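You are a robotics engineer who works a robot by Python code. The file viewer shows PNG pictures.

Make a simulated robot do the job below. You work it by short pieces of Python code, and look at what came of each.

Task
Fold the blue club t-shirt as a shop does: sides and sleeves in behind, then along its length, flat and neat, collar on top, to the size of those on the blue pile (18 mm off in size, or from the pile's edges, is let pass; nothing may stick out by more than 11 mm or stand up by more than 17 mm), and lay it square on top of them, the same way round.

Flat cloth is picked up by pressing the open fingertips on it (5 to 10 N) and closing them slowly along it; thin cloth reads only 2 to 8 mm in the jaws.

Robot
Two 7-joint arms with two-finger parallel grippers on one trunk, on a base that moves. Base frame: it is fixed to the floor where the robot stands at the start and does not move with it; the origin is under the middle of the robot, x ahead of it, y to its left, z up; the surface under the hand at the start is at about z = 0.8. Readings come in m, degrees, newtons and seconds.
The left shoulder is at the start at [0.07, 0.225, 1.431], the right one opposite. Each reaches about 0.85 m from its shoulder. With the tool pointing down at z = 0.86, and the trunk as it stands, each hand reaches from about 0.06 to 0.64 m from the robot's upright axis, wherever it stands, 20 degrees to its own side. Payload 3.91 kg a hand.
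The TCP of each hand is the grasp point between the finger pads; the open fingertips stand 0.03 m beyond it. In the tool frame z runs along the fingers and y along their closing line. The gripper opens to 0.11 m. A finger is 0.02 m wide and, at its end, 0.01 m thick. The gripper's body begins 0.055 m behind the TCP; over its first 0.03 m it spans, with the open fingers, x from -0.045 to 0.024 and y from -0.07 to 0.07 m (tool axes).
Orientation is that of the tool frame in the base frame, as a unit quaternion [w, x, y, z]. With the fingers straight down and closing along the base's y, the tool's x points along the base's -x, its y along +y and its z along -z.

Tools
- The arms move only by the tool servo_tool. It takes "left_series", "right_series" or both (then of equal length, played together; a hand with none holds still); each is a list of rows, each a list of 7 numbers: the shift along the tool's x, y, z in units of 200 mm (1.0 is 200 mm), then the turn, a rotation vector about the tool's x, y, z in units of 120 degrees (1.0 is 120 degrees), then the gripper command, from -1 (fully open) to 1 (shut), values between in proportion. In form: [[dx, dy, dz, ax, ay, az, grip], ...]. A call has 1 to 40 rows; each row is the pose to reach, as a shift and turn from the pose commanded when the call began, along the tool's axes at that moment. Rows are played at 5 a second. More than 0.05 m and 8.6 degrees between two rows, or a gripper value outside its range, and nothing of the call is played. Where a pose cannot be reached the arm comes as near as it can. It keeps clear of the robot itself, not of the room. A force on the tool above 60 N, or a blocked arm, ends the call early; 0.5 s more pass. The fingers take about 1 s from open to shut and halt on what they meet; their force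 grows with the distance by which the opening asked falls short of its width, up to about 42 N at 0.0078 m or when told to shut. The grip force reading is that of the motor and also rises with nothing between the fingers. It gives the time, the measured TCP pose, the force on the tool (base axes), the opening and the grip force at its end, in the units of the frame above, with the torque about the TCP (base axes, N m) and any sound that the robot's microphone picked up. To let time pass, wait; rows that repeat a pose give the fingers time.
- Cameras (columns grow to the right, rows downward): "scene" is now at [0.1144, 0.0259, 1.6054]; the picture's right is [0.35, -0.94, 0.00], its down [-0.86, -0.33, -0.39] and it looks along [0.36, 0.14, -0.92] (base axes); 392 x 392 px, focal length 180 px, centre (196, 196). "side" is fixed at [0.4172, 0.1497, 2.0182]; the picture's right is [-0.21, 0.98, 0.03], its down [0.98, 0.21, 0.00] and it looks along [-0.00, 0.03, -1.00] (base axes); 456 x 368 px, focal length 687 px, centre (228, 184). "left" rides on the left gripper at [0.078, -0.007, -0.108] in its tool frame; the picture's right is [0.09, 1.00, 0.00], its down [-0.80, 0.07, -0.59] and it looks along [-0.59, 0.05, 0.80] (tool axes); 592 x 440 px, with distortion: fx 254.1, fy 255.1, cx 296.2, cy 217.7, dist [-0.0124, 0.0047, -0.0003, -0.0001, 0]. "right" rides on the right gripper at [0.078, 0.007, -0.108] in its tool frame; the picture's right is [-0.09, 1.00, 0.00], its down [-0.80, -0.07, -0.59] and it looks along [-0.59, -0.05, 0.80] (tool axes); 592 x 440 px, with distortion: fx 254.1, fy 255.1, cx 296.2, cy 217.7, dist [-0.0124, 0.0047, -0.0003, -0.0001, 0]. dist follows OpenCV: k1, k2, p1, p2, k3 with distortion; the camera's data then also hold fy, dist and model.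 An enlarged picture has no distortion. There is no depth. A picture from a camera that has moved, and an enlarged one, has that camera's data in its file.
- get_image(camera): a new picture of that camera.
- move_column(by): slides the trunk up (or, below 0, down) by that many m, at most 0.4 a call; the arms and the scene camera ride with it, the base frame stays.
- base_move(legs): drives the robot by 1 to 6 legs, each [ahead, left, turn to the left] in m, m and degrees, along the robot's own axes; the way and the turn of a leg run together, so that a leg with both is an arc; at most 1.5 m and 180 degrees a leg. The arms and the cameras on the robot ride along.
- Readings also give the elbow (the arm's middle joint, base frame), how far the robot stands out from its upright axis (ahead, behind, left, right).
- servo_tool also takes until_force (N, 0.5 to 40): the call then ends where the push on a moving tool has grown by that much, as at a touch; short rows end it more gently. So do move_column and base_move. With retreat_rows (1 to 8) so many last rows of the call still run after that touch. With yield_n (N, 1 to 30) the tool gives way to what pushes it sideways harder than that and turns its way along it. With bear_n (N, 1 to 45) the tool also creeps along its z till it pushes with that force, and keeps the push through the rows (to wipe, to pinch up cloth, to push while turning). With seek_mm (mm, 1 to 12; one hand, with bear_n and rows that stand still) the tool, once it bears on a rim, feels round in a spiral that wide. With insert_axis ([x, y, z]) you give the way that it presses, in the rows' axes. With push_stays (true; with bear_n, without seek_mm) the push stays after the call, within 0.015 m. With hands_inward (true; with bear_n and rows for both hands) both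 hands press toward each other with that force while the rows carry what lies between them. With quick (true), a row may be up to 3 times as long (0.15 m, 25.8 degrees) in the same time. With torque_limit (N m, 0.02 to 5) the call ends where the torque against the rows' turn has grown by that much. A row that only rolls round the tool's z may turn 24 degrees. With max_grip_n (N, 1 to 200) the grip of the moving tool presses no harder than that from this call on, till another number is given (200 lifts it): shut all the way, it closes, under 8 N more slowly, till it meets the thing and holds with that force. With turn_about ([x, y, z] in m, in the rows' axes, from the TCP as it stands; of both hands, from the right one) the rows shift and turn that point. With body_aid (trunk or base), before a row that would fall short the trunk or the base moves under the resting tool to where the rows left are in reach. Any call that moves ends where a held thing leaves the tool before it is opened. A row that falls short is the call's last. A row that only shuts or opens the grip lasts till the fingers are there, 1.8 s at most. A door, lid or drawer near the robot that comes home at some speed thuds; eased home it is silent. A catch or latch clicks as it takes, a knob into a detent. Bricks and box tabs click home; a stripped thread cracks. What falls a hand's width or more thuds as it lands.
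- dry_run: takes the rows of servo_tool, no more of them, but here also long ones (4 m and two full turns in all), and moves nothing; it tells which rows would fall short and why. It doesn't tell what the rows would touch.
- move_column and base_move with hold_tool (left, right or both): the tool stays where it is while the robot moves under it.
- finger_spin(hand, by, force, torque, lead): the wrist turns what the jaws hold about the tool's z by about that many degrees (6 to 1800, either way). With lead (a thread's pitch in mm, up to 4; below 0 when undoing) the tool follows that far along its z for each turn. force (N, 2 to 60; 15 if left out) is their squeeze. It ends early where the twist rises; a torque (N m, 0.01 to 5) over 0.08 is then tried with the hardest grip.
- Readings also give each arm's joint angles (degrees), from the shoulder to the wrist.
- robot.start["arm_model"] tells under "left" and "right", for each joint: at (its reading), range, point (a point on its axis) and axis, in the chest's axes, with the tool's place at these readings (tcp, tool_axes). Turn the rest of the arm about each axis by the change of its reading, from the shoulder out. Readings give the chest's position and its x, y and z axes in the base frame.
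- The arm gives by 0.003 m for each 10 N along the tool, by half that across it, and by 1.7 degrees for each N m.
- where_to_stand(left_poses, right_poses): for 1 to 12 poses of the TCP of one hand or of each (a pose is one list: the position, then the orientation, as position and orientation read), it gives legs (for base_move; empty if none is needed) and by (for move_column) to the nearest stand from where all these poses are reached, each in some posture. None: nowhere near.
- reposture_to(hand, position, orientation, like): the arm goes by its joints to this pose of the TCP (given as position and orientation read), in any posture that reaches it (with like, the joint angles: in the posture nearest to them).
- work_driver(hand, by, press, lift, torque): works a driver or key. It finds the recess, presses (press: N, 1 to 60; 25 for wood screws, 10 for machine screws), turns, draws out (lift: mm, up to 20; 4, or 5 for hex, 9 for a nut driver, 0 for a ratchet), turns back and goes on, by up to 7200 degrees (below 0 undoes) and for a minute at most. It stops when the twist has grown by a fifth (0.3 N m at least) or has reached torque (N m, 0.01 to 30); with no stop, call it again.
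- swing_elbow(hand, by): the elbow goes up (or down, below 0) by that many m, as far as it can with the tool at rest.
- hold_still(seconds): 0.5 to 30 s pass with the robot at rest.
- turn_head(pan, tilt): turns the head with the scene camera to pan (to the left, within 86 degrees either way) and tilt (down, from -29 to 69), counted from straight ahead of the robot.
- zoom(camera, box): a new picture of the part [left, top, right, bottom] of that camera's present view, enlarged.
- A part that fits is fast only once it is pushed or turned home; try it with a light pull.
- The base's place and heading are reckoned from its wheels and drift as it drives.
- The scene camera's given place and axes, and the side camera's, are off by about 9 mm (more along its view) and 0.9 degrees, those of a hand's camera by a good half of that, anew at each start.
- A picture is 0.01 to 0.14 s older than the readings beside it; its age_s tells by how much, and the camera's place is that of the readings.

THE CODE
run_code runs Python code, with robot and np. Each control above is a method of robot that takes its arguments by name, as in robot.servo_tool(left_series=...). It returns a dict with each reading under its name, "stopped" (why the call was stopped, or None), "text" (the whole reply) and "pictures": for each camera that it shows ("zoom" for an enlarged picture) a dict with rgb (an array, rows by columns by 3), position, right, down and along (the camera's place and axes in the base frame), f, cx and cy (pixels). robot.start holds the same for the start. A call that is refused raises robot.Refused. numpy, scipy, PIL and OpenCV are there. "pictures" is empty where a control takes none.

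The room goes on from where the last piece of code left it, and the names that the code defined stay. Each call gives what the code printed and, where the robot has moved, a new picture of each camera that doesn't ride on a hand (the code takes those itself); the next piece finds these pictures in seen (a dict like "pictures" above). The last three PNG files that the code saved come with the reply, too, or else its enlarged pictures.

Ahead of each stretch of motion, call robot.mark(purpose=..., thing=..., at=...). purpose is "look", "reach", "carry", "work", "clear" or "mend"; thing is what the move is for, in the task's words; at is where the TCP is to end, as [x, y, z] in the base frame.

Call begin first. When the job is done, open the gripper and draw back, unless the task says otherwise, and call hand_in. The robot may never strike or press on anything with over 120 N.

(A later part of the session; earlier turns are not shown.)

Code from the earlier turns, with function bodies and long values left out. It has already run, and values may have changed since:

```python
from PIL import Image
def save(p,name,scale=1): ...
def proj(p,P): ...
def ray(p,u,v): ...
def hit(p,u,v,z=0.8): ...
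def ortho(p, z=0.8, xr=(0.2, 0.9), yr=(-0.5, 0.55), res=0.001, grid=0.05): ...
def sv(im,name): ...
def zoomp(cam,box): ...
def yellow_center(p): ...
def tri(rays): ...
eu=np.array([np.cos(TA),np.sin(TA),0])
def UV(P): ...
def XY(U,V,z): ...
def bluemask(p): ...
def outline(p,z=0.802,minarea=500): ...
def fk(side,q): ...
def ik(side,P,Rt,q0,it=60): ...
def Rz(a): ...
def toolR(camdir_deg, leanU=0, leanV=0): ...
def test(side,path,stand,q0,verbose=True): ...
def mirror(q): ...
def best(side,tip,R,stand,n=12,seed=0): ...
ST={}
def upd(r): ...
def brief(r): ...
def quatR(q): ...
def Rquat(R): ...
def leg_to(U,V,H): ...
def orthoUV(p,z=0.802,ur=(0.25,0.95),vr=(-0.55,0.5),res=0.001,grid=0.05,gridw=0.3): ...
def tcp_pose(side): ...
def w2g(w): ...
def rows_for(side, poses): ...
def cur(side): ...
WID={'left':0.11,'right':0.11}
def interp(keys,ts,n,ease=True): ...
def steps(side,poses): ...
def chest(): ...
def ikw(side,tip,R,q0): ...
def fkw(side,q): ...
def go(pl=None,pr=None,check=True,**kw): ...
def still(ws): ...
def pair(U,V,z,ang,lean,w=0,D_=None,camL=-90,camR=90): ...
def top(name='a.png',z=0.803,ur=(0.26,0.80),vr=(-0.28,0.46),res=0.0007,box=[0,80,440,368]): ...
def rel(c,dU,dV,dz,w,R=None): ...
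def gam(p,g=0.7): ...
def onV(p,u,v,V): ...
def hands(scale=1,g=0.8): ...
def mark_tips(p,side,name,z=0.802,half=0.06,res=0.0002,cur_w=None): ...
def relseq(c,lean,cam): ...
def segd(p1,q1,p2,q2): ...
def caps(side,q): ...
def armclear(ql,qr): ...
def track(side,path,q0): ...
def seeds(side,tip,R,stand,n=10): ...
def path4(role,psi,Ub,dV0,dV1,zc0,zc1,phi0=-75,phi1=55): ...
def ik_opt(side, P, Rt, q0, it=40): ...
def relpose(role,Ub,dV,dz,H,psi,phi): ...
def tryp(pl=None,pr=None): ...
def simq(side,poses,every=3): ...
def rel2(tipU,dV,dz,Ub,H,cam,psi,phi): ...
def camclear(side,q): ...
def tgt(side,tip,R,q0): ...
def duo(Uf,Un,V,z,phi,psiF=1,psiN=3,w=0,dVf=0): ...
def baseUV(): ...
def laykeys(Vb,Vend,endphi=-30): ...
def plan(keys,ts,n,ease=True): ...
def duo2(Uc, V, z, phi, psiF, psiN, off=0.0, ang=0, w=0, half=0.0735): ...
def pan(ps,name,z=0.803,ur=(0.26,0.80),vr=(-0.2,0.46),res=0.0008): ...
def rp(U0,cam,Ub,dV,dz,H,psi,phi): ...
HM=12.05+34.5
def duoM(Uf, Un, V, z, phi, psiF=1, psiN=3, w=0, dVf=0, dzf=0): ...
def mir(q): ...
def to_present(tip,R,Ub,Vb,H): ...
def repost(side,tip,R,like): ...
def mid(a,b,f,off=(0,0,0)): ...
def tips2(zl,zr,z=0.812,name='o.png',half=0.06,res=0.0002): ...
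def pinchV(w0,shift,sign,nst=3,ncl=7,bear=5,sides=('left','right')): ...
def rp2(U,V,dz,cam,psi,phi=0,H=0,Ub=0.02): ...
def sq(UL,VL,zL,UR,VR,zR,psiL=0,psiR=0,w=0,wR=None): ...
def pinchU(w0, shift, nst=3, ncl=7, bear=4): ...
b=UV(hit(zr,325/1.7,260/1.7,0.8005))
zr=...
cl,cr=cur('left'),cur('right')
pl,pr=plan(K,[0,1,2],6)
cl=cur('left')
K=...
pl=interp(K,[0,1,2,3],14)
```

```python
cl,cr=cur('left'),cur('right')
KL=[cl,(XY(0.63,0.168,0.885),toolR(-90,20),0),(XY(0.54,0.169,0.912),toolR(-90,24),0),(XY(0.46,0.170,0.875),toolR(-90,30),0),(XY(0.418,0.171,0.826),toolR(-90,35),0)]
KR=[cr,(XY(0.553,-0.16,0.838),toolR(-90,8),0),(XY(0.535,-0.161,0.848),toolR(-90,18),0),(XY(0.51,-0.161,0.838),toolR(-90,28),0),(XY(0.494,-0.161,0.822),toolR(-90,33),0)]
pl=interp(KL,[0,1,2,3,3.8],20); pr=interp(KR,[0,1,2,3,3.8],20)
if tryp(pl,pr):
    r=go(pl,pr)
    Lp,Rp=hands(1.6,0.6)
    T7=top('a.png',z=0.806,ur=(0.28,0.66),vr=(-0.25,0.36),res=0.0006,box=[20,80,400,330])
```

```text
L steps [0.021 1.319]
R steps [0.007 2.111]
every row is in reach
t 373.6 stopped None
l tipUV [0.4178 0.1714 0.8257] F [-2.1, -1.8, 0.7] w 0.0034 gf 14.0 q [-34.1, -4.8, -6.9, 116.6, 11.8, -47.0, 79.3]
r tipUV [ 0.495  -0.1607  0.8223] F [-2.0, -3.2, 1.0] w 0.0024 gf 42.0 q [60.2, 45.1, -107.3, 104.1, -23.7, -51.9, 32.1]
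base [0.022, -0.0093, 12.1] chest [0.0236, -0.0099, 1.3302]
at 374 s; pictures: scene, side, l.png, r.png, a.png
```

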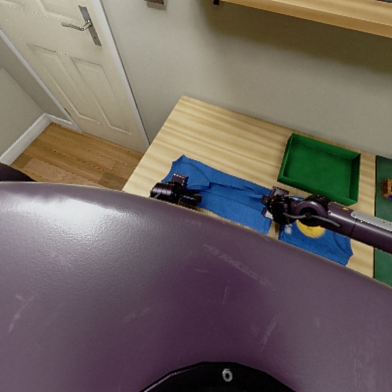

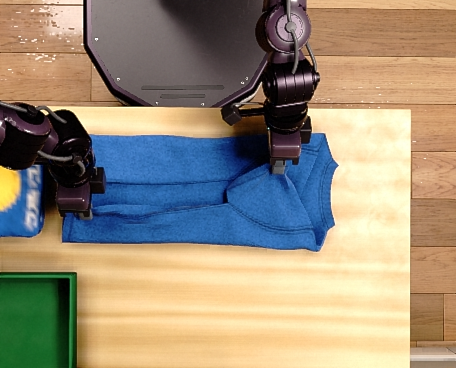

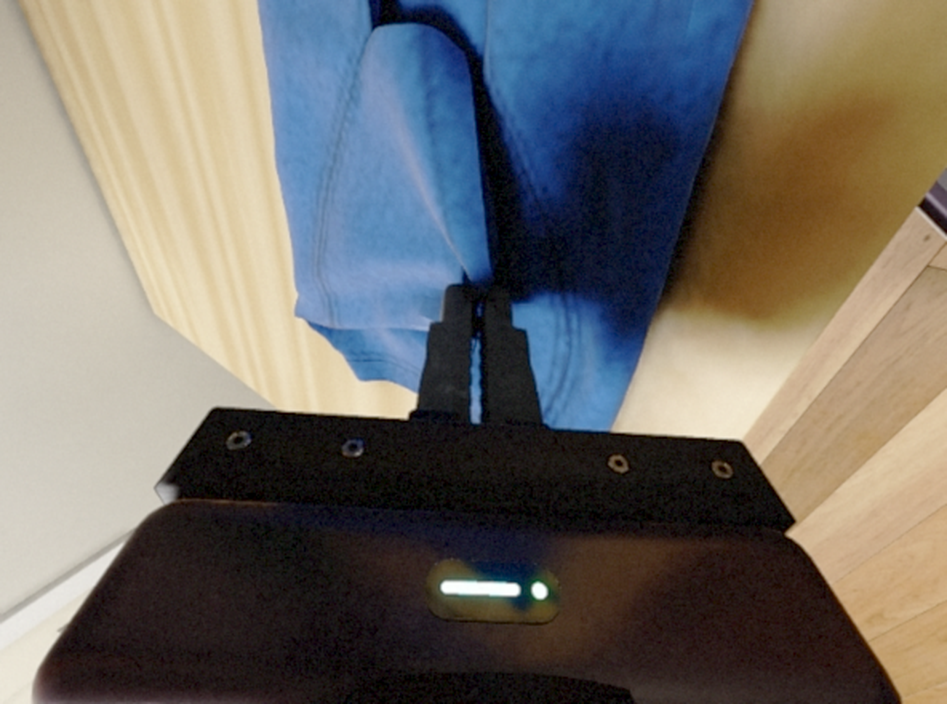

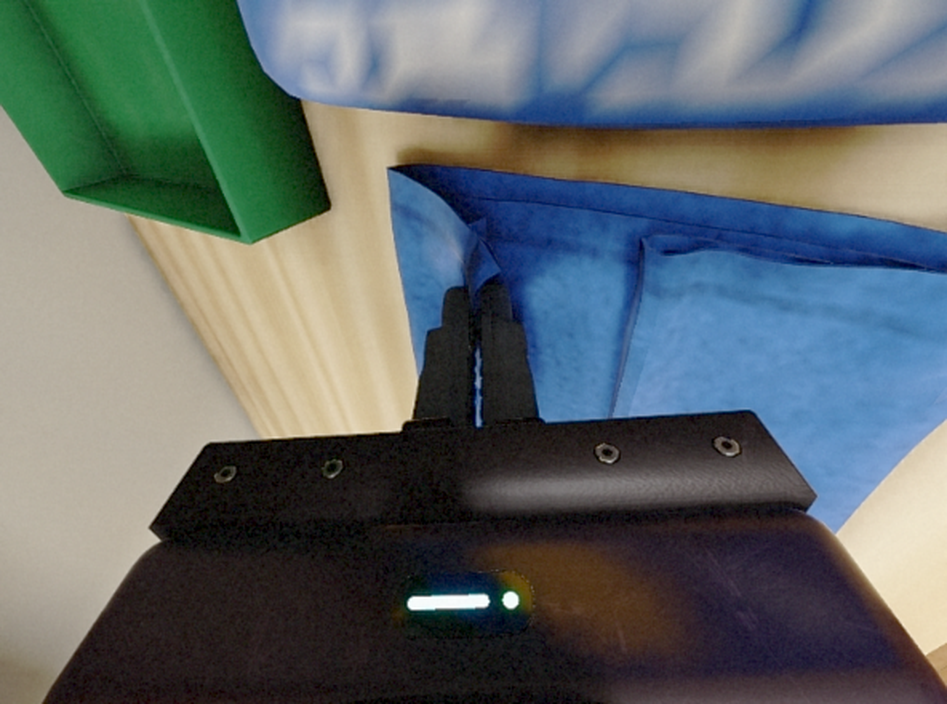

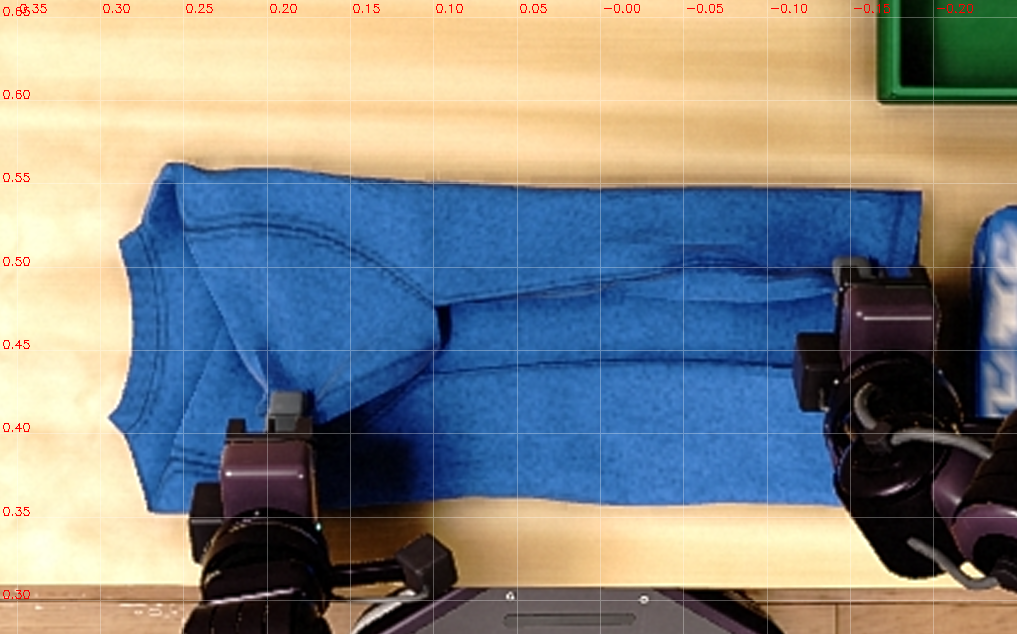

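```python
cl,cr=cur('left'),cur('right')
pl=interp([cl,(XY(0.389,0.169,0.818),toolR(-90,33),0)],[0,1],6); pr=interp([cr,(XY(0.488,-0.164,0.816),toolR(-90,33),0)],[0,1],6)
if tryp(pl,pr):
    r=go(pl,pr)
    Lp,Rp=hands(1.6,0.6)
    T7=top('a.png',z=0.806,ur=(0.28,0.66),vr=(-0.25,0.36),res=0.0006,box=[20,80,400,330])
```

```text
L steps [0.005 0.352]
R steps [0.002 0.079]
every row is in reach
t 375.3 stopped None
l tipUV [0.3895 0.169  0.8185] F [-0.6, -1.2, 2.2] w 0.0034 gf 14.3 q [-38.4, -4.8, -7.7, 118.5, 12.5, -46.3, 78.7]
r tipUV [ 0.4871 -0.1636  0.8164] F [-1.0, -2.2, 1.0] w 0.0024 gf 41.9 q [60.9, 45.0, -109.9, 104.5, -22.0, -52.5, 32.2]
base [0.022, -0.0093, 12.1] chest [0.0233, -0.0099, 1.3293]
at 376 s; pictures: scene, side, l.png, r.png, a.png
```

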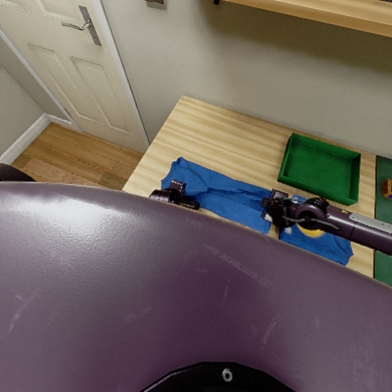

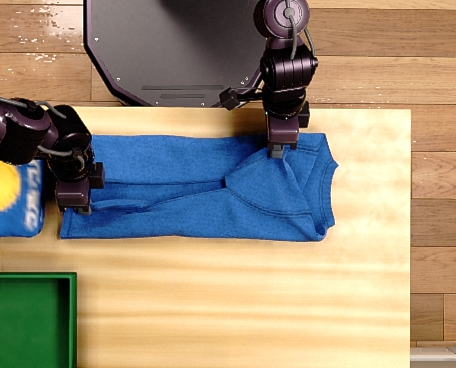

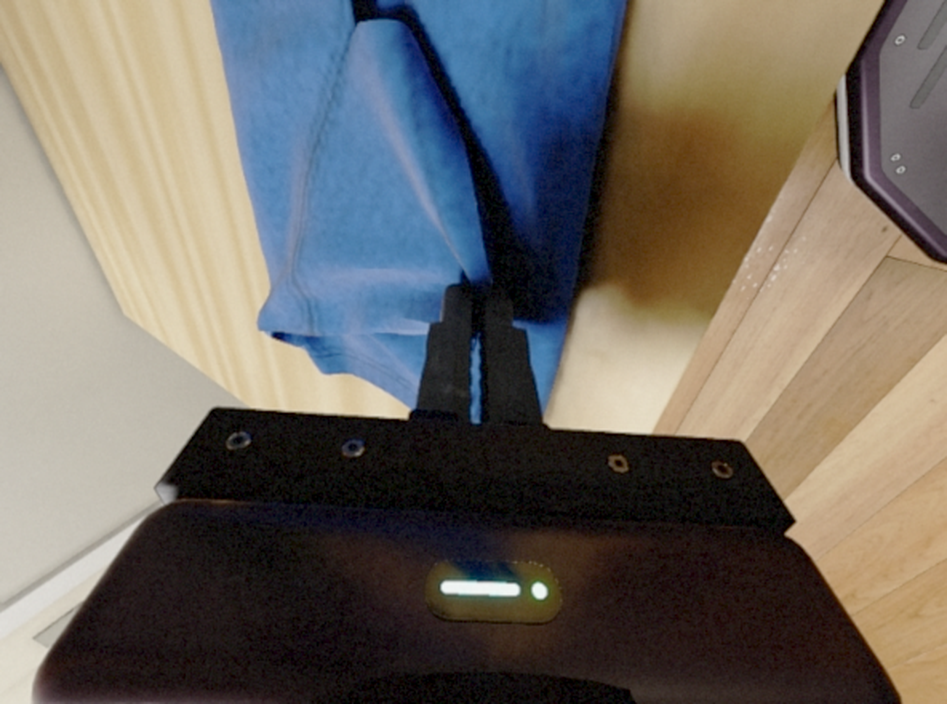

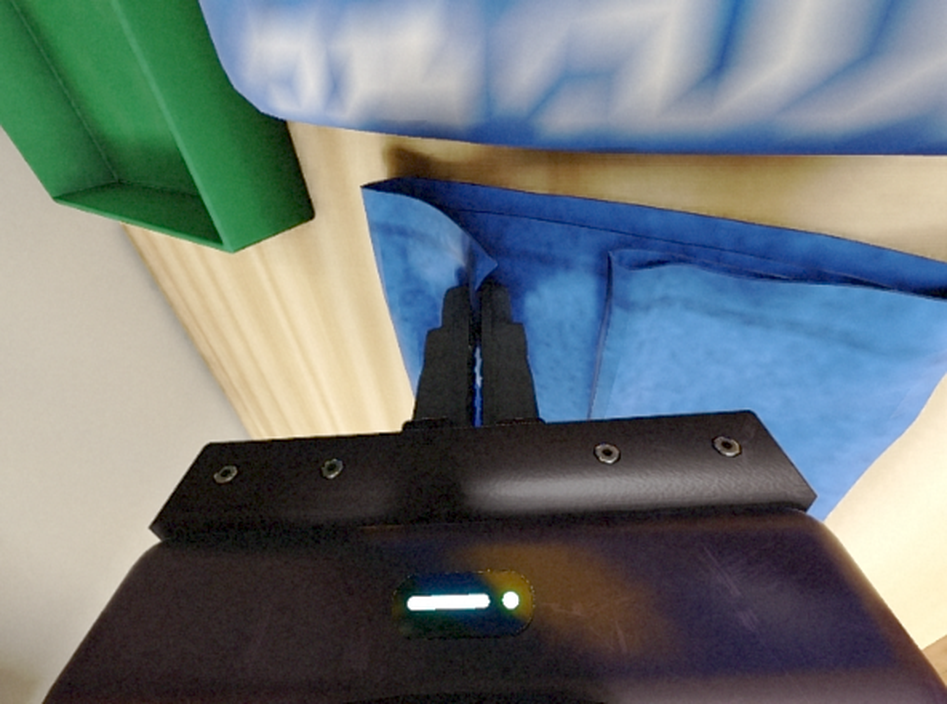

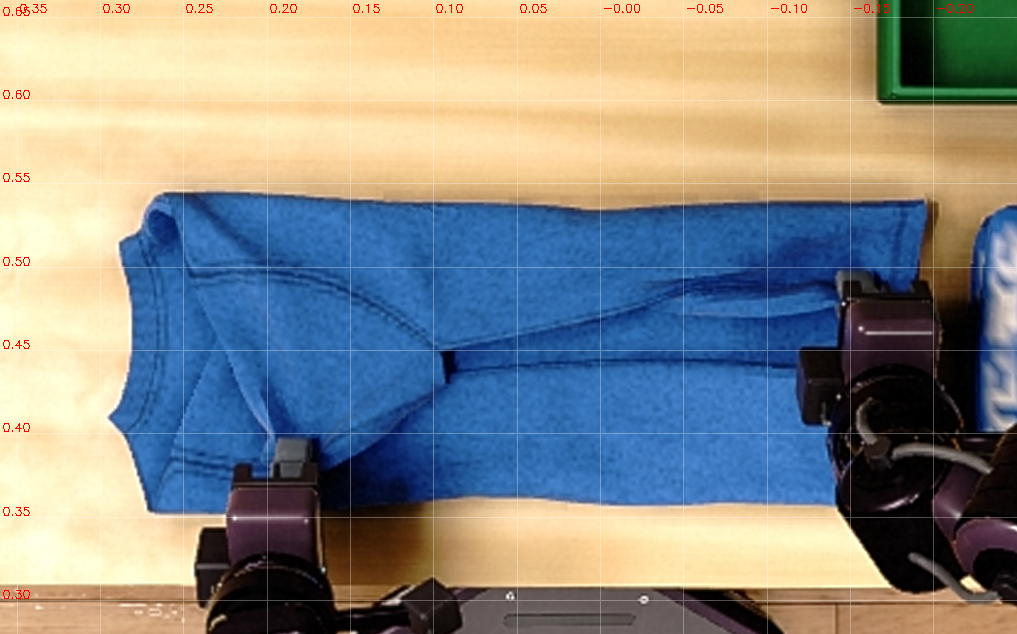

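```python
import inspect
p=top('a.png',z=0.806,ur=(0.28,0.66),vr=(-0.50,0.40),res=0.0008,box=[0,60,456,368])
Lp,Rp=hands()
brief(ST)
```

```text
t 375.3 stopped None
l tipUV [0.3895 0.169  0.8185] F [-0.6, -1.2, 2.2] w 0.0034 gf 14.3 q [-38.4, -4.8, -7.7, 118.5, 12.5, -46.3, 78.7]
r tipUV [ 0.4871 -0.1636  0.8164] F [-1.0, -2.2, 1.0] w 0.0024 gf 41.9 q [60.9, 45.0, -109.9, 104.5, -22.0, -52.5, 32.2]
base [0.022, -0.0093, 12.1] chest [0.0233, -0.0099, 1.3293]
at 376 s; pictures: a.png, l.png, r.png
```

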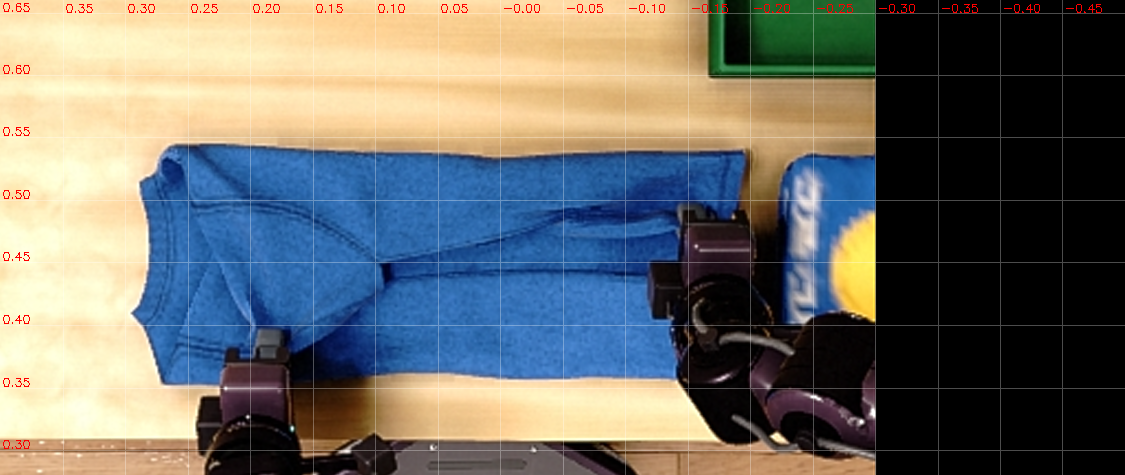

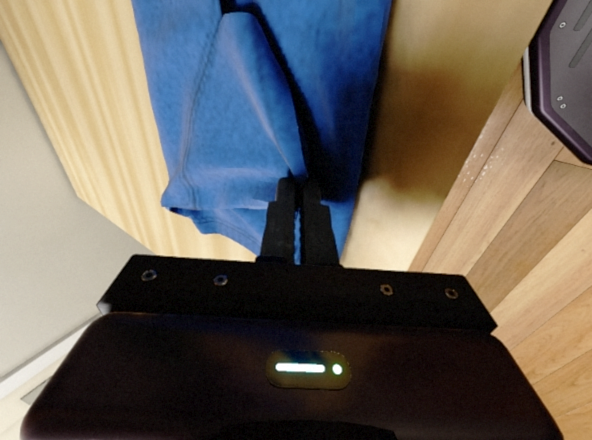

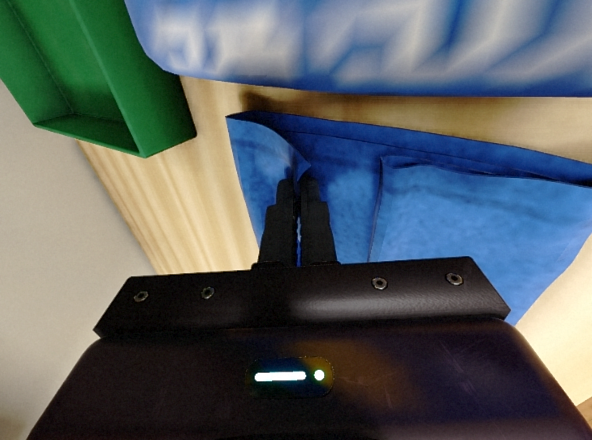

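```python
cl,cr=cur('left'),cur('right')
keys=[(rel(cl,0,0,0.0,0.012),rel(cr,0,0,0.0,0.012)),
      (rel(cl,-0.003,0,0.001,0.014),rel(cr,-0.003,0,0.001,0.014)),
      (rel(cl,-0.030,0,0.003,0.014),rel(cr,-0.035,0,0.002,0.014)),
      (rel(cl,-0.060,0.0,0.035,0.014),rel(cr,-0.075,0.0,0.030,0.014)),
      (rel(cl,-0.075,0.0,0.09,0.014),rel(cr,-0.12,0.0,0.09,0.014))]
pl,pr=plan(keys,[0,0.12,0.25,0.55,0.8,1],20)
ok=tryp(pl,pr)
for a,b in zip(pl,pr): print(np.round(UV(a[0]),3),round(a[2],4),np.round(UV(b[0]),3))
```

```text
L steps [0.016 0.   ]
R steps [0.021 0.   ]
every row is in reach
[0.39  0.169 0.818] 0.0022 [ 0.487 -0.164  0.816]
[0.39  0.169 0.818] 0.0059 [ 0.487 -0.164  0.816]
[0.39  0.169 0.818] 0.0111 [ 0.487 -0.164  0.816]
[0.389 0.169 0.819] 0.0127 [ 0.487 -0.164  0.817]
[0.387 0.169 0.819] 0.0136 [ 0.485 -0.164  0.817]
[0.385 0.169 0.82 ] 0.014 [ 0.483 -0.164  0.818]
[0.382 0.169 0.82 ] 0.014 [ 0.479 -0.164  0.818]
[0.377 0.169 0.82 ] 0.014 [ 0.473 -0.164  0.818]
[0.371 0.169 0.821] 0.014 [ 0.466 -0.164  0.818]
[0.365 0.169 0.821] 0.014 [ 0.459 -0.164  0.818]
[0.359 0.169 0.822] 0.014 [ 0.451 -0.164  0.818]
[0.352 0.169 0.825] 0.014 [ 0.444 -0.164  0.821]
[0.345 0.169 0.831] 0.014 [ 0.435 -0.164  0.826]
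[0.338 0.169 0.84 ] 0.014 [ 0.426 -0.164  0.834]
[0.332 0.169 0.85 ] 0.014 [ 0.416 -0.164  0.843]
[0.327 0.169 0.86 ] 0.014 [ 0.406 -0.164  0.853]
[0.322 0.169 0.874] 0.014 [ 0.394 -0.164  0.868]
[0.318 0.169 0.889] 0.014 [ 0.382 -0.164  0.885]
[0.316 0.169 0.901] 0.014 [ 0.373 -0.164  0.898]
[0.315 0.169 0.908] 0.014 [ 0.367 -0.164  0.906]
at 376 s; pictures: scene, side
```

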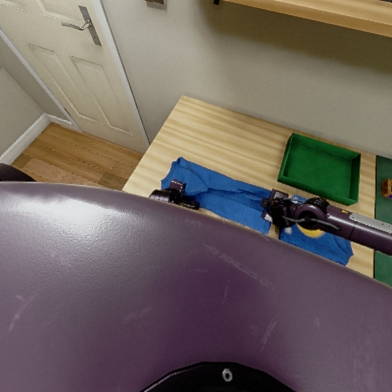

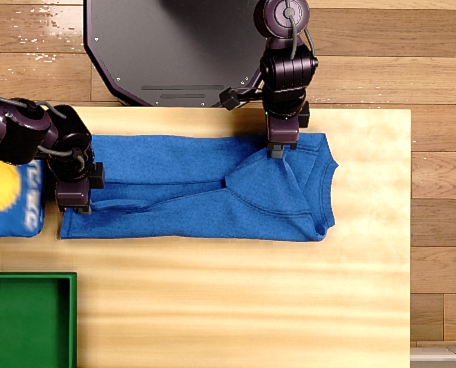

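```python
pl=[(a[0],a[1],0.014) for a in pl]; pr=[(a[0],a[1],0.014) for a in pr]
robot.mark(purpose='clear',thing='far side flap of the blue club t-shirt',at=[float(v) for v in pl[-1][0]-0.03*pl[-1][1][:,2]])
r=go(pl,pr)
p=top('a.png',z=0.806,ur=(0.28,0.66),vr=(-0.30,0.36),res=0.0006,box=[0,80,400,330])
Lp,Rp=hands()
```

```text
t 386.4 stopped None
l tipUV [0.3141 0.1697 0.9079] F [-0.7, -0.7, -0.5] w 0.0143 gf 0.1 q [-44.5, 37.1, -31.8, 140.3, 42.2, -53.1, 96.1]
r tipUV [ 0.367  -0.1642  0.9057] F [-2.2, -1.8, 1.0] w 0.0143 gf 0.0 q [54.4, 59.7, -103.4, 134.2, -30.1, -70.3, 35.6]
base [0.022, -0.0093, 12.1] chest [0.0223, -0.0096, 1.3301]
at 386 s; pictures: scene, side, a.png, l.png, r.png
```

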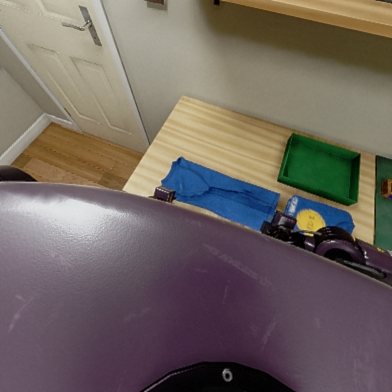

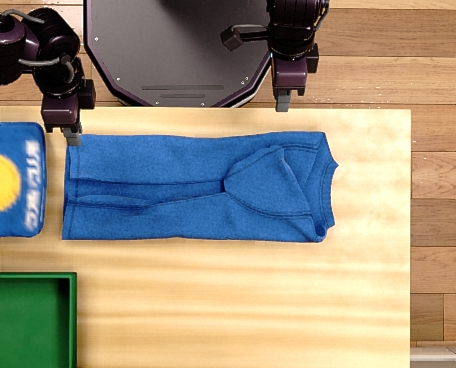

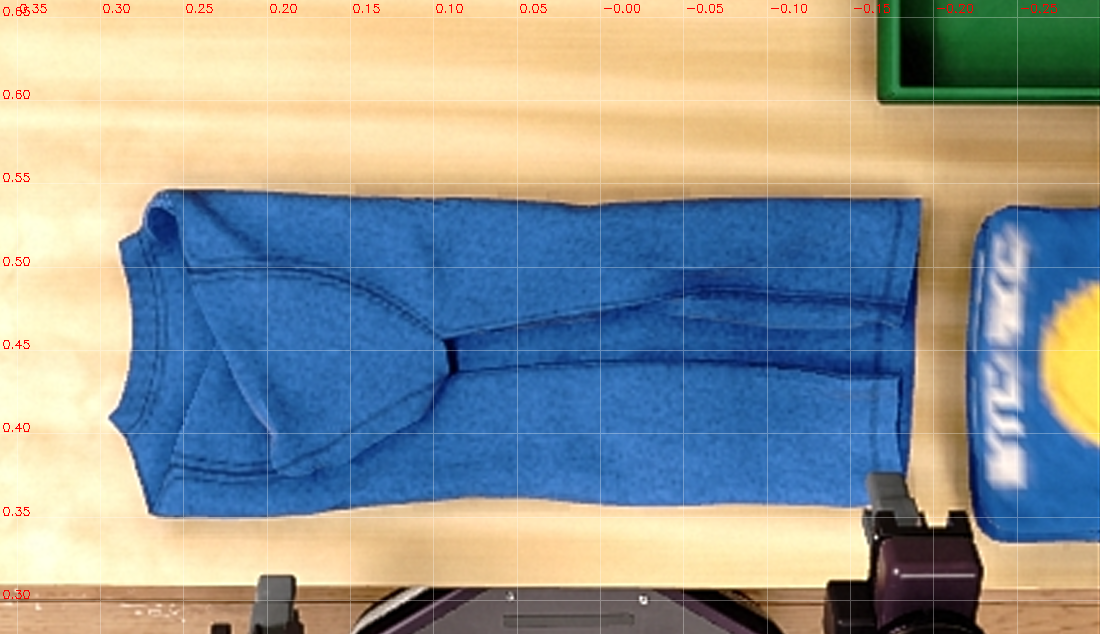

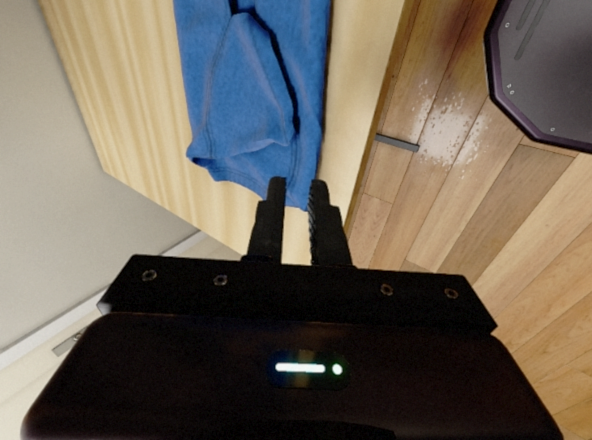

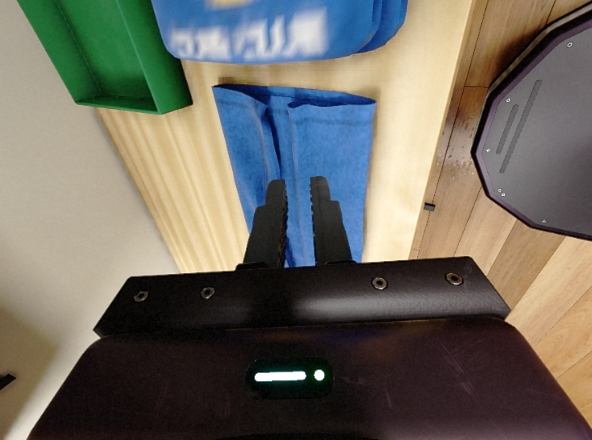

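```python
zr=zoomp('right',[190,60,400,270]); save(gam(zr,0.8),'r.png',1)
zl=zoomp('left',[160,10,370,220]); save(gam(zl,0.8),'l.png',1)
zs=zoomp('scene',[150,140,300,260]); save(gam(zs,0.8),'s.png',1)
print(zr['rgb'].shape)
```

```text
(444, 592, 3)
at 386 s; pictures: r.png, l.png, s.png
```

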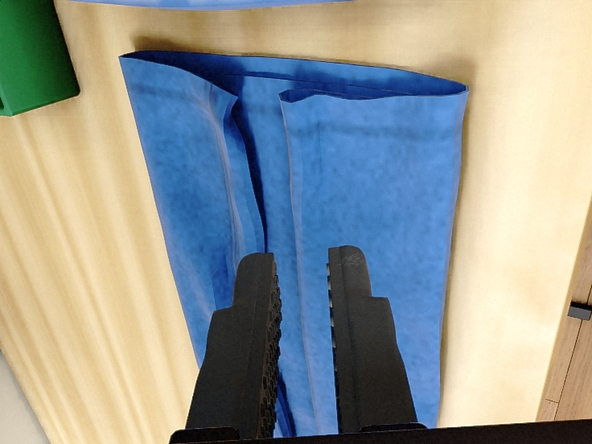

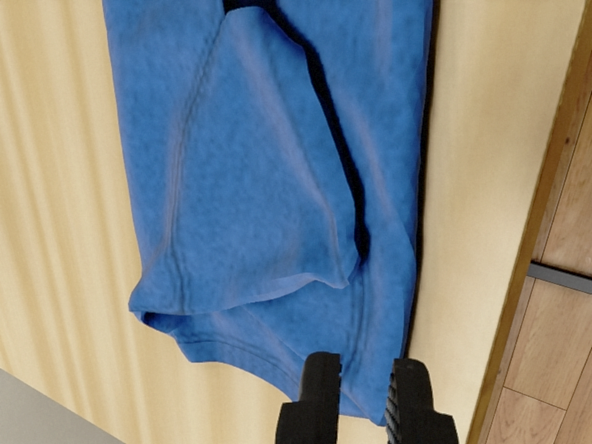

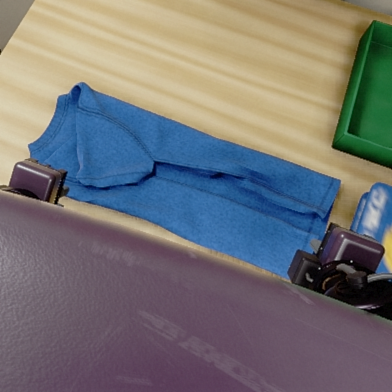

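```python
ps=zoomp('side',[200,120,360,250]); save(gam(ps,0.8),'a.png',2)
ps2=zoomp('side',[50,120,210,250]); save(gam(ps2,0.8),'b.png',2)
zs=zoomp('scene',[155,150,235,230]); save(gam(zs,0.8),'s.png',2)
print(ps['rgb'].shape, zs['rgb'].shape)
```

```text
(368, 456, 3) (392, 392, 3)
at 386 s; pictures: a.png, b.png, s.png
```

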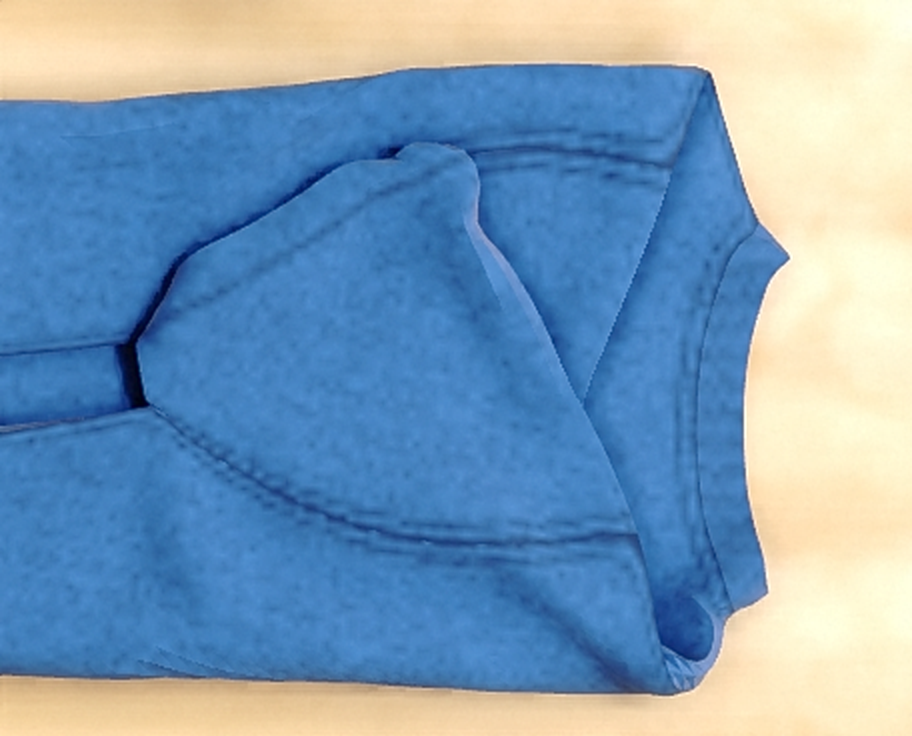

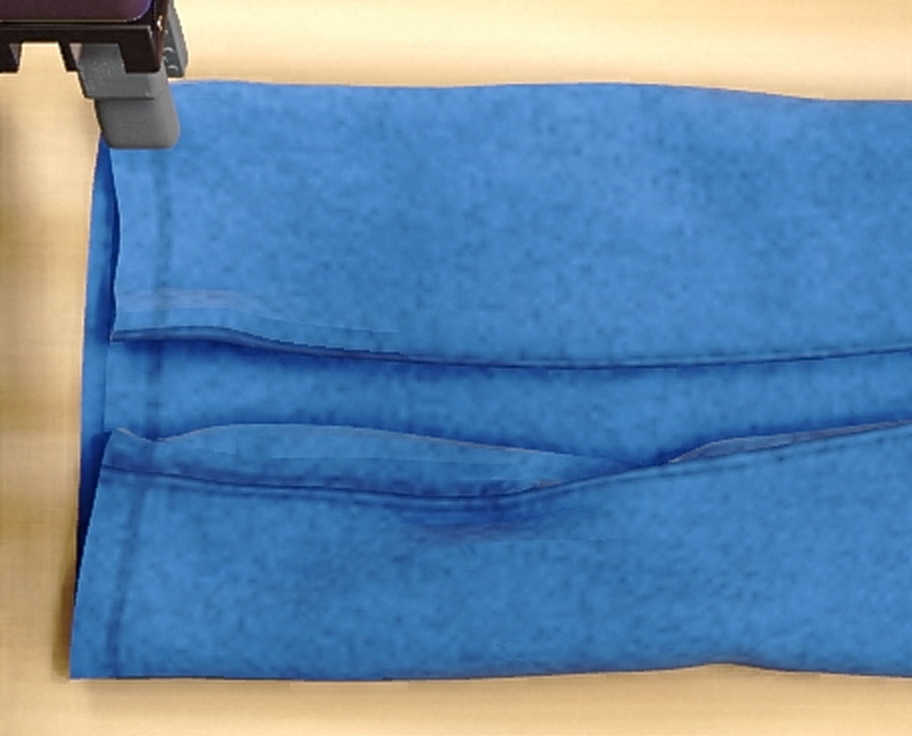

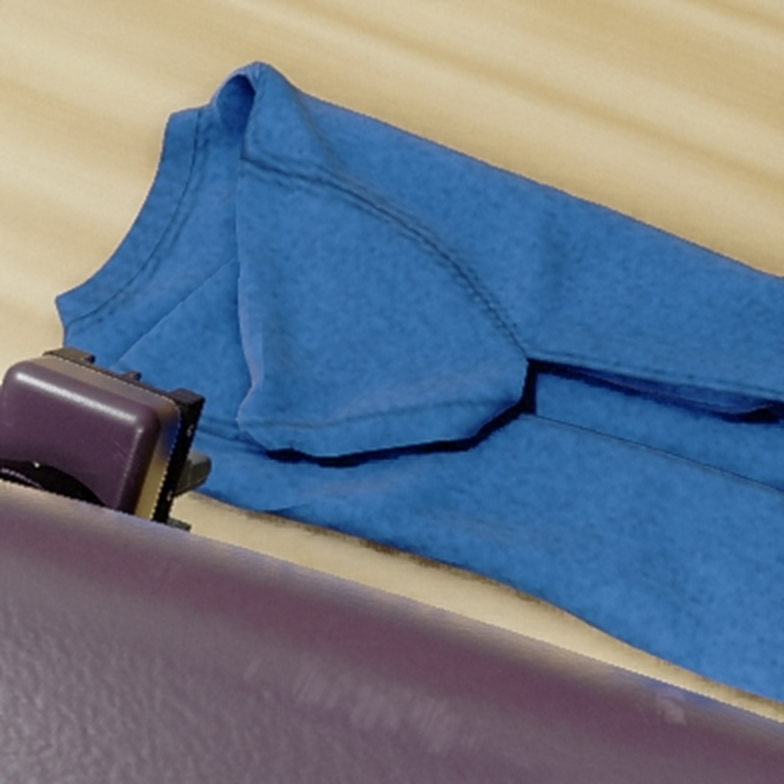

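```python
def T(*rs):
    P,e=tri(list(rs)); print(np.round(UV(P),4),np.round(e,4)); return UV(P)
print('seam at shoulder (side, scene, left)')
T(ray(ps,635/2,535/2),ray(zs,243/2,155/2)); T(ray(ps,635/2,535/2),ray(zl,183,314)); T(ray(zs,243/2,155/2),ray(zl,183,314))
print('roll top')
T(ray(ps,680/2,692/2),ray(zs,258/2,62/2)); T(ray(ps,680/2,692/2),ray(zl,130,308)); T(ray(zs,258/2,62/2),ray(zl,130,308))
print('far collar tip')
T(ray(ps,768/2,595/2),ray(zs,172/2,113/2)); T(ray(ps,768/2,595/2),ray(zl,189,361)); T(ray(zs,172/2,113/2),ray(zl,189,361))
print('near collar tip')
T(ray(ps,790/2,258/2),ray(zs,55/2,300/2))
print('cuff tip')
T(ray(ps,465/2,150/2),ray(zs,238/2,425/2)); T(ray(ps,465/2,150/2),ray(zl,345,287))
print('armpit')
T(ray(ps,145/2,405/2),ray(zs,527/2,358/2)); T(ray(ps,145/2,405/2),ray(zl,224,12))
print('hem corners from right cam z=.804')
for uv in [(120,56),(468,87),(280,93),(237,97)]: print(np.round(UV(hit(zr,*uv,z=0.805)),4))
print('side')
for uv in [(70,678),(110,335),(118,430)]: print(np.round(UV(hit(ps2,uv[0]/2,uv[1]/2,z=0.805)),4))
T(ray(zr,120,56),ray(ps2,35,339));T(ray(zr,280,93),ray(ps2,55,335/2));T(ray(zr,237,97),ray(ps2,59,215))
```

```text
seam at shoulder (side, scene, left)
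[0.4979 0.2338 0.8392] [0.0084 0.0084]
[0.4982 0.2409 0.8177] [0.0046 0.0046]
[0.5166 0.2406 0.8054] [0.0047 0.0047]
roll top
[0.5459 0.2472 0.8389] [0.0089 0.0089]
[0.5473 0.2529 0.8202] [0.0064 0.0064]
[0.5649 0.2513 0.8098] [0.0031 0.0031]
far collar tip
[0.5175 0.2787 0.8203] [0.0079 0.0079]
[0.5178 0.2867 0.8011] [0.0036 0.0036]
[0.532  0.2857 0.793 ] [0.0054 0.0054]
near collar tip
[0.4129 0.288  0.815 ] [0.0064 0.0064]
cuff tip
[0.3799 0.1845 0.8328] [0.0062 0.0062]
[0.3788 0.1886 0.8194] [0.0036 0.0036]
armpit
[0.4573 0.085  0.8229] [0.008 0.008]
[0.456  0.0895 0.8138] [0.0037 0.0037]
hem corners from right cam z=.804
[ 0.5422 -0.2001  0.805 ]
[ 0.3533 -0.1917  0.805 ]
[ 0.4398 -0.186   0.805 ]
[ 0.4656 -0.1831  0.805 ]
side
[ 0.5413 -0.1929  0.805 ]
[ 0.435  -0.1807  0.805 ]
[ 0.4644 -0.1782  0.805 ]
[ 0.5426 -0.1967  0.8029] [0.0035 0.0035]
[ 0.4368 -0.1835  0.8061] [0.0035 0.0035]
[ 0.4656 -0.1806  0.8032] [0.0024 0.0024]
at 386 s; pictures: none, as the robot has not moved
```

```python
import linecache
ks=[k for k in linecache.cache if not k.endswith('.py') or 'piece' in k or 'code' in k and 'lib' not in k]
print(len(ks),ks[:5],ks[-5:])
print(pinchV.__code__.co_filename)
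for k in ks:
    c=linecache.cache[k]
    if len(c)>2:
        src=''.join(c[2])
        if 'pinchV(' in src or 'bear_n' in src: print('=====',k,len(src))
```

```text
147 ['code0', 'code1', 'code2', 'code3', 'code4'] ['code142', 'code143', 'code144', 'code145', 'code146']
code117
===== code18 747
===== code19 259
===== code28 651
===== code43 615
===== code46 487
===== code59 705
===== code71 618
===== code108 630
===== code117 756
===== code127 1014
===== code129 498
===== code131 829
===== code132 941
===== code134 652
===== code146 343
at 386 s; pictures: none, as the robot has not moved
```

```python
for z in (0.81,0.83,0.85): print('pile edge',z,[np.round(UV(hit(Rp,u,v,z))[:2],3).tolist() for u,v in [(200,61),(280,64),(350,60)]])
qN=[25,8,-72,92,0,-102,30]; qF=[16,22,-25,90,-45,-45,-75]
print('dV        ',' '.join('%7.2f'%v for v in np.arange(0.10,0.41,0.04)))
for dz in (0.47,0.50,0.53,0.57,0.61):
  for phi in (-10,-5,4):
    row=[]
    for dV in np.arange(0.10,0.41,0.04):
        a_=ik_opt('left',*rp(0.37,180,0.02,-dV,dz,34.5,2,phi),qN,it=20); b_=ik_opt('right',*rp(0.53,0,0.02,-dV,dz,34.5,1,phi),qF,it=20)
        okk=max(a_[1],b_[1])<0.002 and max(a_[2],b_[2])<1
        row.append('%2.0f/%2.0f/%2.0f'%(a_[3],b_[3],1000*min(armclear(a_[0],b_[0]),0.099)) if okk else '   --   ')
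    print(dz,'%3d'%phi,' '.join(row))
print(ST['trunk travel left (down, up)'])
```

```text
pile edge 0.81 [[0.545, -0.226], [0.44, -0.22], [0.374, -0.221]]
pile edge 0.83 [[0.52, -0.227], [0.425, -0.222], [0.366, -0.223]]
pile edge 0.85 [[0.495, -0.229], [0.41, -0.224], [0.357, -0.225]]
dV            0.10    0.14    0.18    0.22    0.26    0.30    0.34    0.38
0.47 -10 -3/ 9/29 -2/ 9/39 -1/ 6/52  0/ 3/56  1/ 0/54  2/-3/62  2/-13/45    --   
0.47  -5 -0/ 8/28  1/ 7/40  3/ 5/50  3/ 3/56  4/ 1/56  4/-1/62  4/-7/62    --   
0.47   4  3/25/62  5/26/62  8/ 3/38  9/ 2/51 10/ 4/62 10/ 5/62 10/-0/62  9/-8/60
0.5 -10 -4/11/42 -3/ 9/50 -3/ 7/55 -3/ 4/56 -2/ 2/62 -2/-4/61    --       --   
0.5  -5 -1/ 9/34  0/ 8/45  1/ 6/54  1/ 5/62  1/ 4/62  1/-1/62  1/-11/46    --   
0.5   4  2/24/62  5/ 5/30  7/ 5/61  8/ 8/62  8/10/62  8/ 6/62  8/-1/62  8/-13/43
0.53 -10 -3/12/47 -3/10/56 -3/ 8/62 -3/ 6/62 -3/ 1/62 -2/-8/52    --       --   
0.53  -5 -1/11/40  0/10/55  1/ 9/62  1/ 9/62  1/ 5/62  2/-2/62    --       --   
0.53   4  2/16/62  5/15/62  7/13/62  8/15/62  8/12/62  9/ 5/62 10/-4/62    --   
0.57 -10  3/15/62  5/14/62  6/11/62  7/ 6/62  8/-2/57    --       --       --   
0.57  -5  3/16/62  6/16/62  8/14/62  9/10/62 11/ 3/62 12/-9/43    --       --   
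0.57   4  2/23/62  5/20/62  8/21/62 10/22/62 12/11/62 14/ 2/62    --       --   
0.61 -10  4/20/62  7/16/62  9/10/62 11/ 3/60    --       --       --       --   
0.61  -5  4/22/62  7/20/62 10/14/62 13/ 7/62 15/-4/49    --       --       --   
0.61   4  2/30/62  5/29/62  9/26/62 12/15/62 15/ 6/62 18/-7/42    --       --   
[-0.825, 0.115]
at 386 s; pictures: none, as the robot has not moved
```

```python
Ub,Vb=0.02,-0.315
WH=0.030
(tn,Rn,_),(tf,Rf,_)=duoM(0.521,0.378,-0.165,0.885,6,1,3)
tn2,Rn2=to_present(tn,Rn,Ub,Vb,HM); tf2,Rf2=to_present(tf,Rf,Ub,Vb,HM)
print(UV(tn2),UV(tf2))
cl,cr=cur('left'),cur('right'); el,er=(tn2,Rn2,WH),(tf2,Rf2,WH)
pl=interp([cl,mid(cl,el,0.5,(0.03,0.03,0.0)),el],[0,0.5,1],24); pr=interp([cr,mid(cr,er,0.55,(0,-0.01,0.005)),er],[0,0.45,1],24)
ok=tryp(pl,pr)
ql=simq('left',pl,4); qr=simq('right',pr,4); print([round(armclear(a,b),3) for a,b in zip(ql,qr)][::2],[round(camclear('left',a),3) for a in ql][::2])
print(robot.dry_run(left_series=rows_for('left',pl),right_series=rows_for('right',pr))['text'])
```

```text
[ 0.3996 -0.0925  0.885 ] [ 0.5176 -0.1734  0.885 ]
L steps [0.018 5.896]
R steps [0.01  3.457]
every row is in reach
l 4 [-38.  37. -26. 138.  19. -62.  99.] 0.0001
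l 8 [-28.  23. -19. 132. -10. -72.  89.] 0.0
l 12 [-18.  11. -20. 124. -24. -83.  74.] 0.0
l 16 [ -8.   3. -25. 114. -33. -93.  61.] 0.0
l 20 [   2.   -4.  -32.  101.  -39. -100.   51.] 0.0
l 24 [   8.  -11.  -38.   90.  -42. -104.   45.] 0.0001
r 4 [ 52.  59. -91. 129. -47. -59.  36.] 0.0
r 8 [ 58.  57. -88. 122. -55. -44.  27.] 0.0
r 12 [ 62.  54. -87. 113. -61. -32.  15.] 0.0
r 16 [ 65.  49. -87. 104. -65. -25.   6.] 0.0
r 20 [ 68.  43. -88.  94. -68. -19.  -3.] 0.0
r 24 [ 69.  38. -89.  87. -71. -15. -10.] 0.0
[np.float64(0.186), np.float64(0.19), np.float64(0.196), np.float64(0.201), np.float64(0.181), np.float64(0.155), np.float64(0.13), np.float64(0.106), np.float64(0.086), np.float64(0.068), np.float64(0.058), np.float64(0.051)] [np.float64(0.097), np.float64(0.095), np.float64(0.092), np.float64(0.085), np.float64(0.077), np.float64(0.067), np.float64(0.057), np.float64(0.048), np.float64(0.039), np.float64(0.031), np.float64(0.021), np.float64(0.015)]
every row is in reach
at 386 s; pictures: scene, side
```

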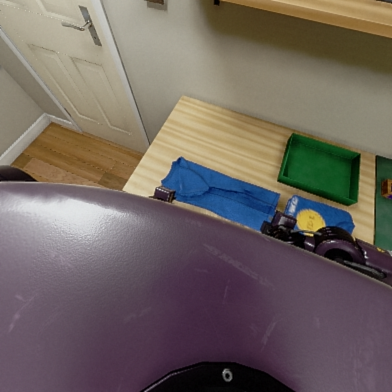

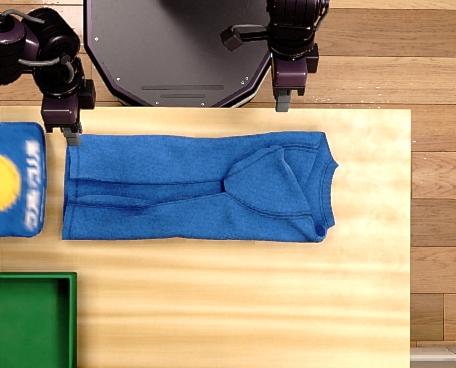

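```python
robot.mark(purpose='reach',thing='hem of the blue club t-shirt',at=[float(v) for v in XY(0.378,-0.185,0.835)])
r=upd(robot.move_column(by=0.045)); brief(r)
(tn,Rn,_),(tf,Rf,_)=duoM(0.521,0.378,-0.165,0.905,6,1,3)
tn2,Rn2=to_present(tn,Rn,Ub,Vb,HM); tf2,Rf2=to_present(tf,Rf,Ub,Vb,HM)
cl,cr=cur('left'),cur('right'); el,er=(tn2,Rn2,WH),(tf2,Rf2,WH)
pl=interp([cl,mid(cl,el,0.5,(0.03,0.03,0.0)),el],[0,0.5,1],22); pr=interp([cr,mid(cr,er,0.55,(0,-0.01,0.005)),er],[0,0.45,1],22)
if tryp(pl,pr):
    r=go(pl,pr)
    x,y,h=ST['robot x, y, heading']
    for s in ('left','right'):
        e=np.array(ST[s+'_elbow']); e2=Rz(HM-h)@(e-np.array([x,y,0]))+XY(Ub,Vb,0); print(s,np.round(UV(e),3),np.round(UV(e2),3))
    print(ST['stands out'])
    Lp,Rp=hands(1.3)
```

```text
t 387.6 stopped None
l tipUV [0.3144 0.1699 0.9524] F [-0.5, -0.1, -0.6] w 0.0143 gf 0.0 q [-44.3, 37.4, -32.0, 140.1, 42.2, -53.1, 96.5]
r tipUV [ 0.3672 -0.1644  0.9505] F [-1.5, -0.9, 0.7] w 0.0143 gf 0.0 q [56.1, 59.3, -105.0, 134.0, -30.9, -70.1, 37.3]
base [0.022, -0.0093, 12.1] chest [0.0226, -0.0095, 1.3756]
L steps [0.019 6.436]
R steps [0.011 3.773]
every row is in reach
t 393.2 stopped None
l tipUV [ 0.3989 -0.093   0.9041] F [-0.2, -1.5, 1.4] w 0.0303 gf 0.1 q [9.4, -6.5, -43.4, 88.6, -33.8, -99.1, 42.1]
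r tipUV [ 0.5174 -0.173   0.9055] F [-0.1, -0.1, 0.3] w 0.0303 gf 0.1 q [70.5, 38.1, -95.3, 86.7, -65.0, -14.6, -9.9]
base [0.022, -0.0093, 12.1] chest [0.0255, -0.0105, 1.3755]
left [0.151 0.164 1.086] [ 0.027 -0.094  1.086]
right [ 0.322 -0.407  1.291] [ 0.492 -0.468  1.291]
[0.57, 0.26, 0.28, 0.47]
at 393 s; pictures: scene, side, l.png, r.png
```

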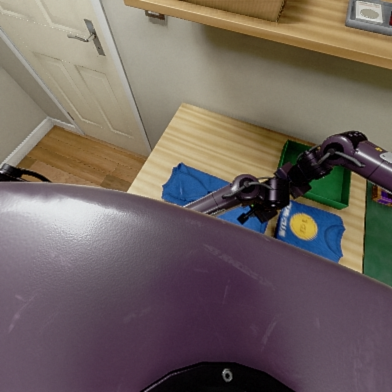

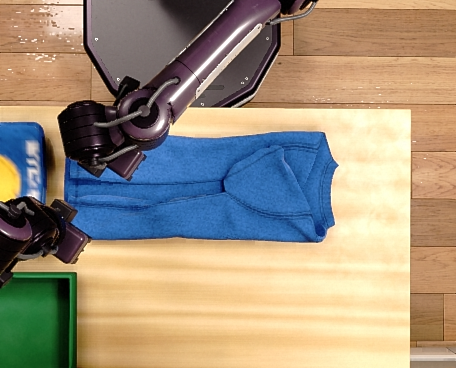

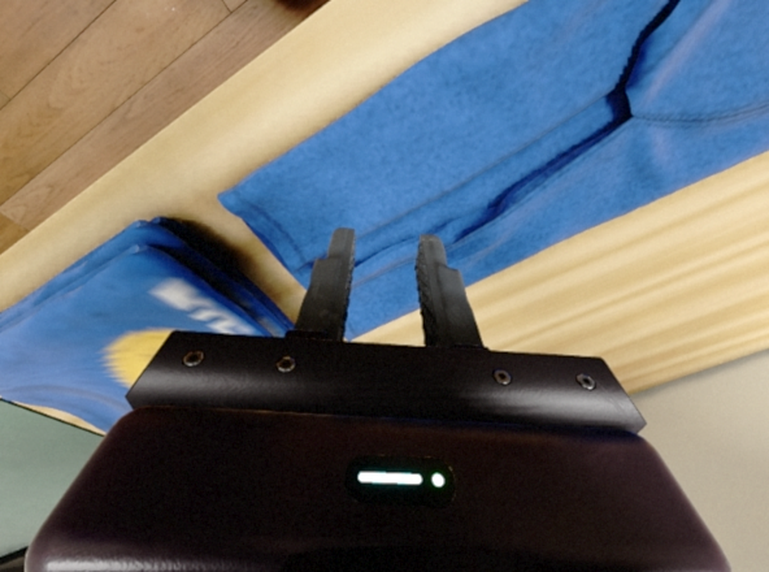

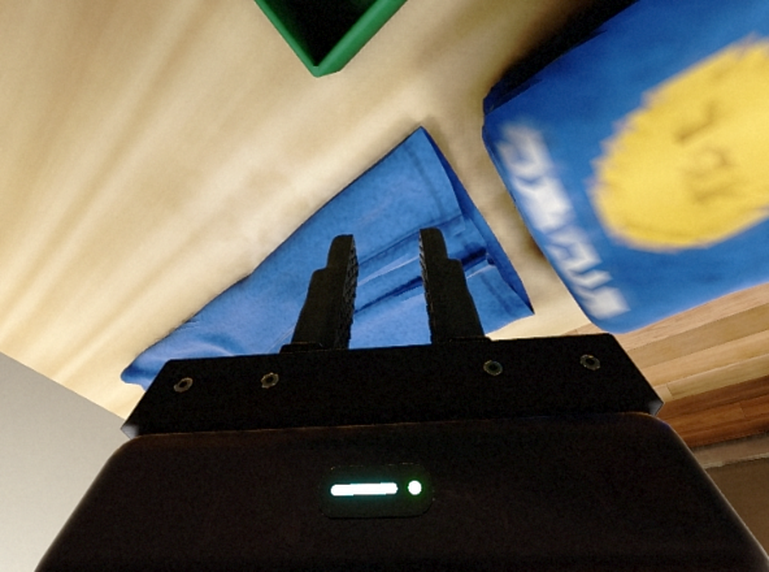

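```python
r=upd(robot.swing_elbow(hand='right',by=-0.17)); brief(r)
x,y,h=ST['robot x, y, heading']
e=np.array(ST['right_elbow']); print(np.round(UV(Rz(HM-h)@(e-np.array([x,y,0]))+XY(Ub,Vb,0)),3))
r=upd(robot.base_move(legs=[leg_to(Ub,Vb,HM)])); brief(r); print(baseUV())
Lp,Rp=hands(1.4)
ims=[np.asarray(orthoUV(gam(p,0.7),z=0.804,ur=(0.32,0.58),vr=(-0.26,-0.10),res=0.0004,grid=0.02)) for p in (Lp,Rp)]
Image.fromarray(np.hstack(ims).astype(np.uint8)).save('o.png')
```

```text
t 394.6 stopped None
l tipUV [ 0.3989 -0.0929  0.904 ] F [-0.7, -0.3, 1.4] w 0.0303 gf 0.1 q [9.4, -6.5, -43.3, 88.7, -33.9, -99.2, 42.0]
r tipUV [ 0.5171 -0.1723  0.9058] F [0.3, -0.6, -0.5] w 0.0303 gf 0.0 q [43.6, 32.8, -53.3, 81.9, -83.0, -36.9, -23.3]
base [0.022, -0.0093, 12.1] chest [0.0253, -0.0105, 1.3747]
[ 0.444 -0.477  1.194]
t 398.2 stopped None
l tipUV [ 0.3836 -0.1727  0.9048] F [-0.1, -0.5, 0.2] w 0.0303 gf 0.0 q [9.8, -4.8, -46.9, 89.9, -21.0, -98.8, 32.7]
r tipUV [ 0.5263 -0.1737  0.9058] F [0.9, 0.2, -0.7] w 0.0303 gf 0.0 q [43.6, 33.0, -53.5, 82.0, -82.8, -36.9, -23.3]
base [0.0868, -0.3032, 45.6] chest [0.0919, -0.3028, 1.3751]
[ 0.0216 -0.3146]
at 398 s; pictures: scene, side, l.png, r.png, o.png
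```

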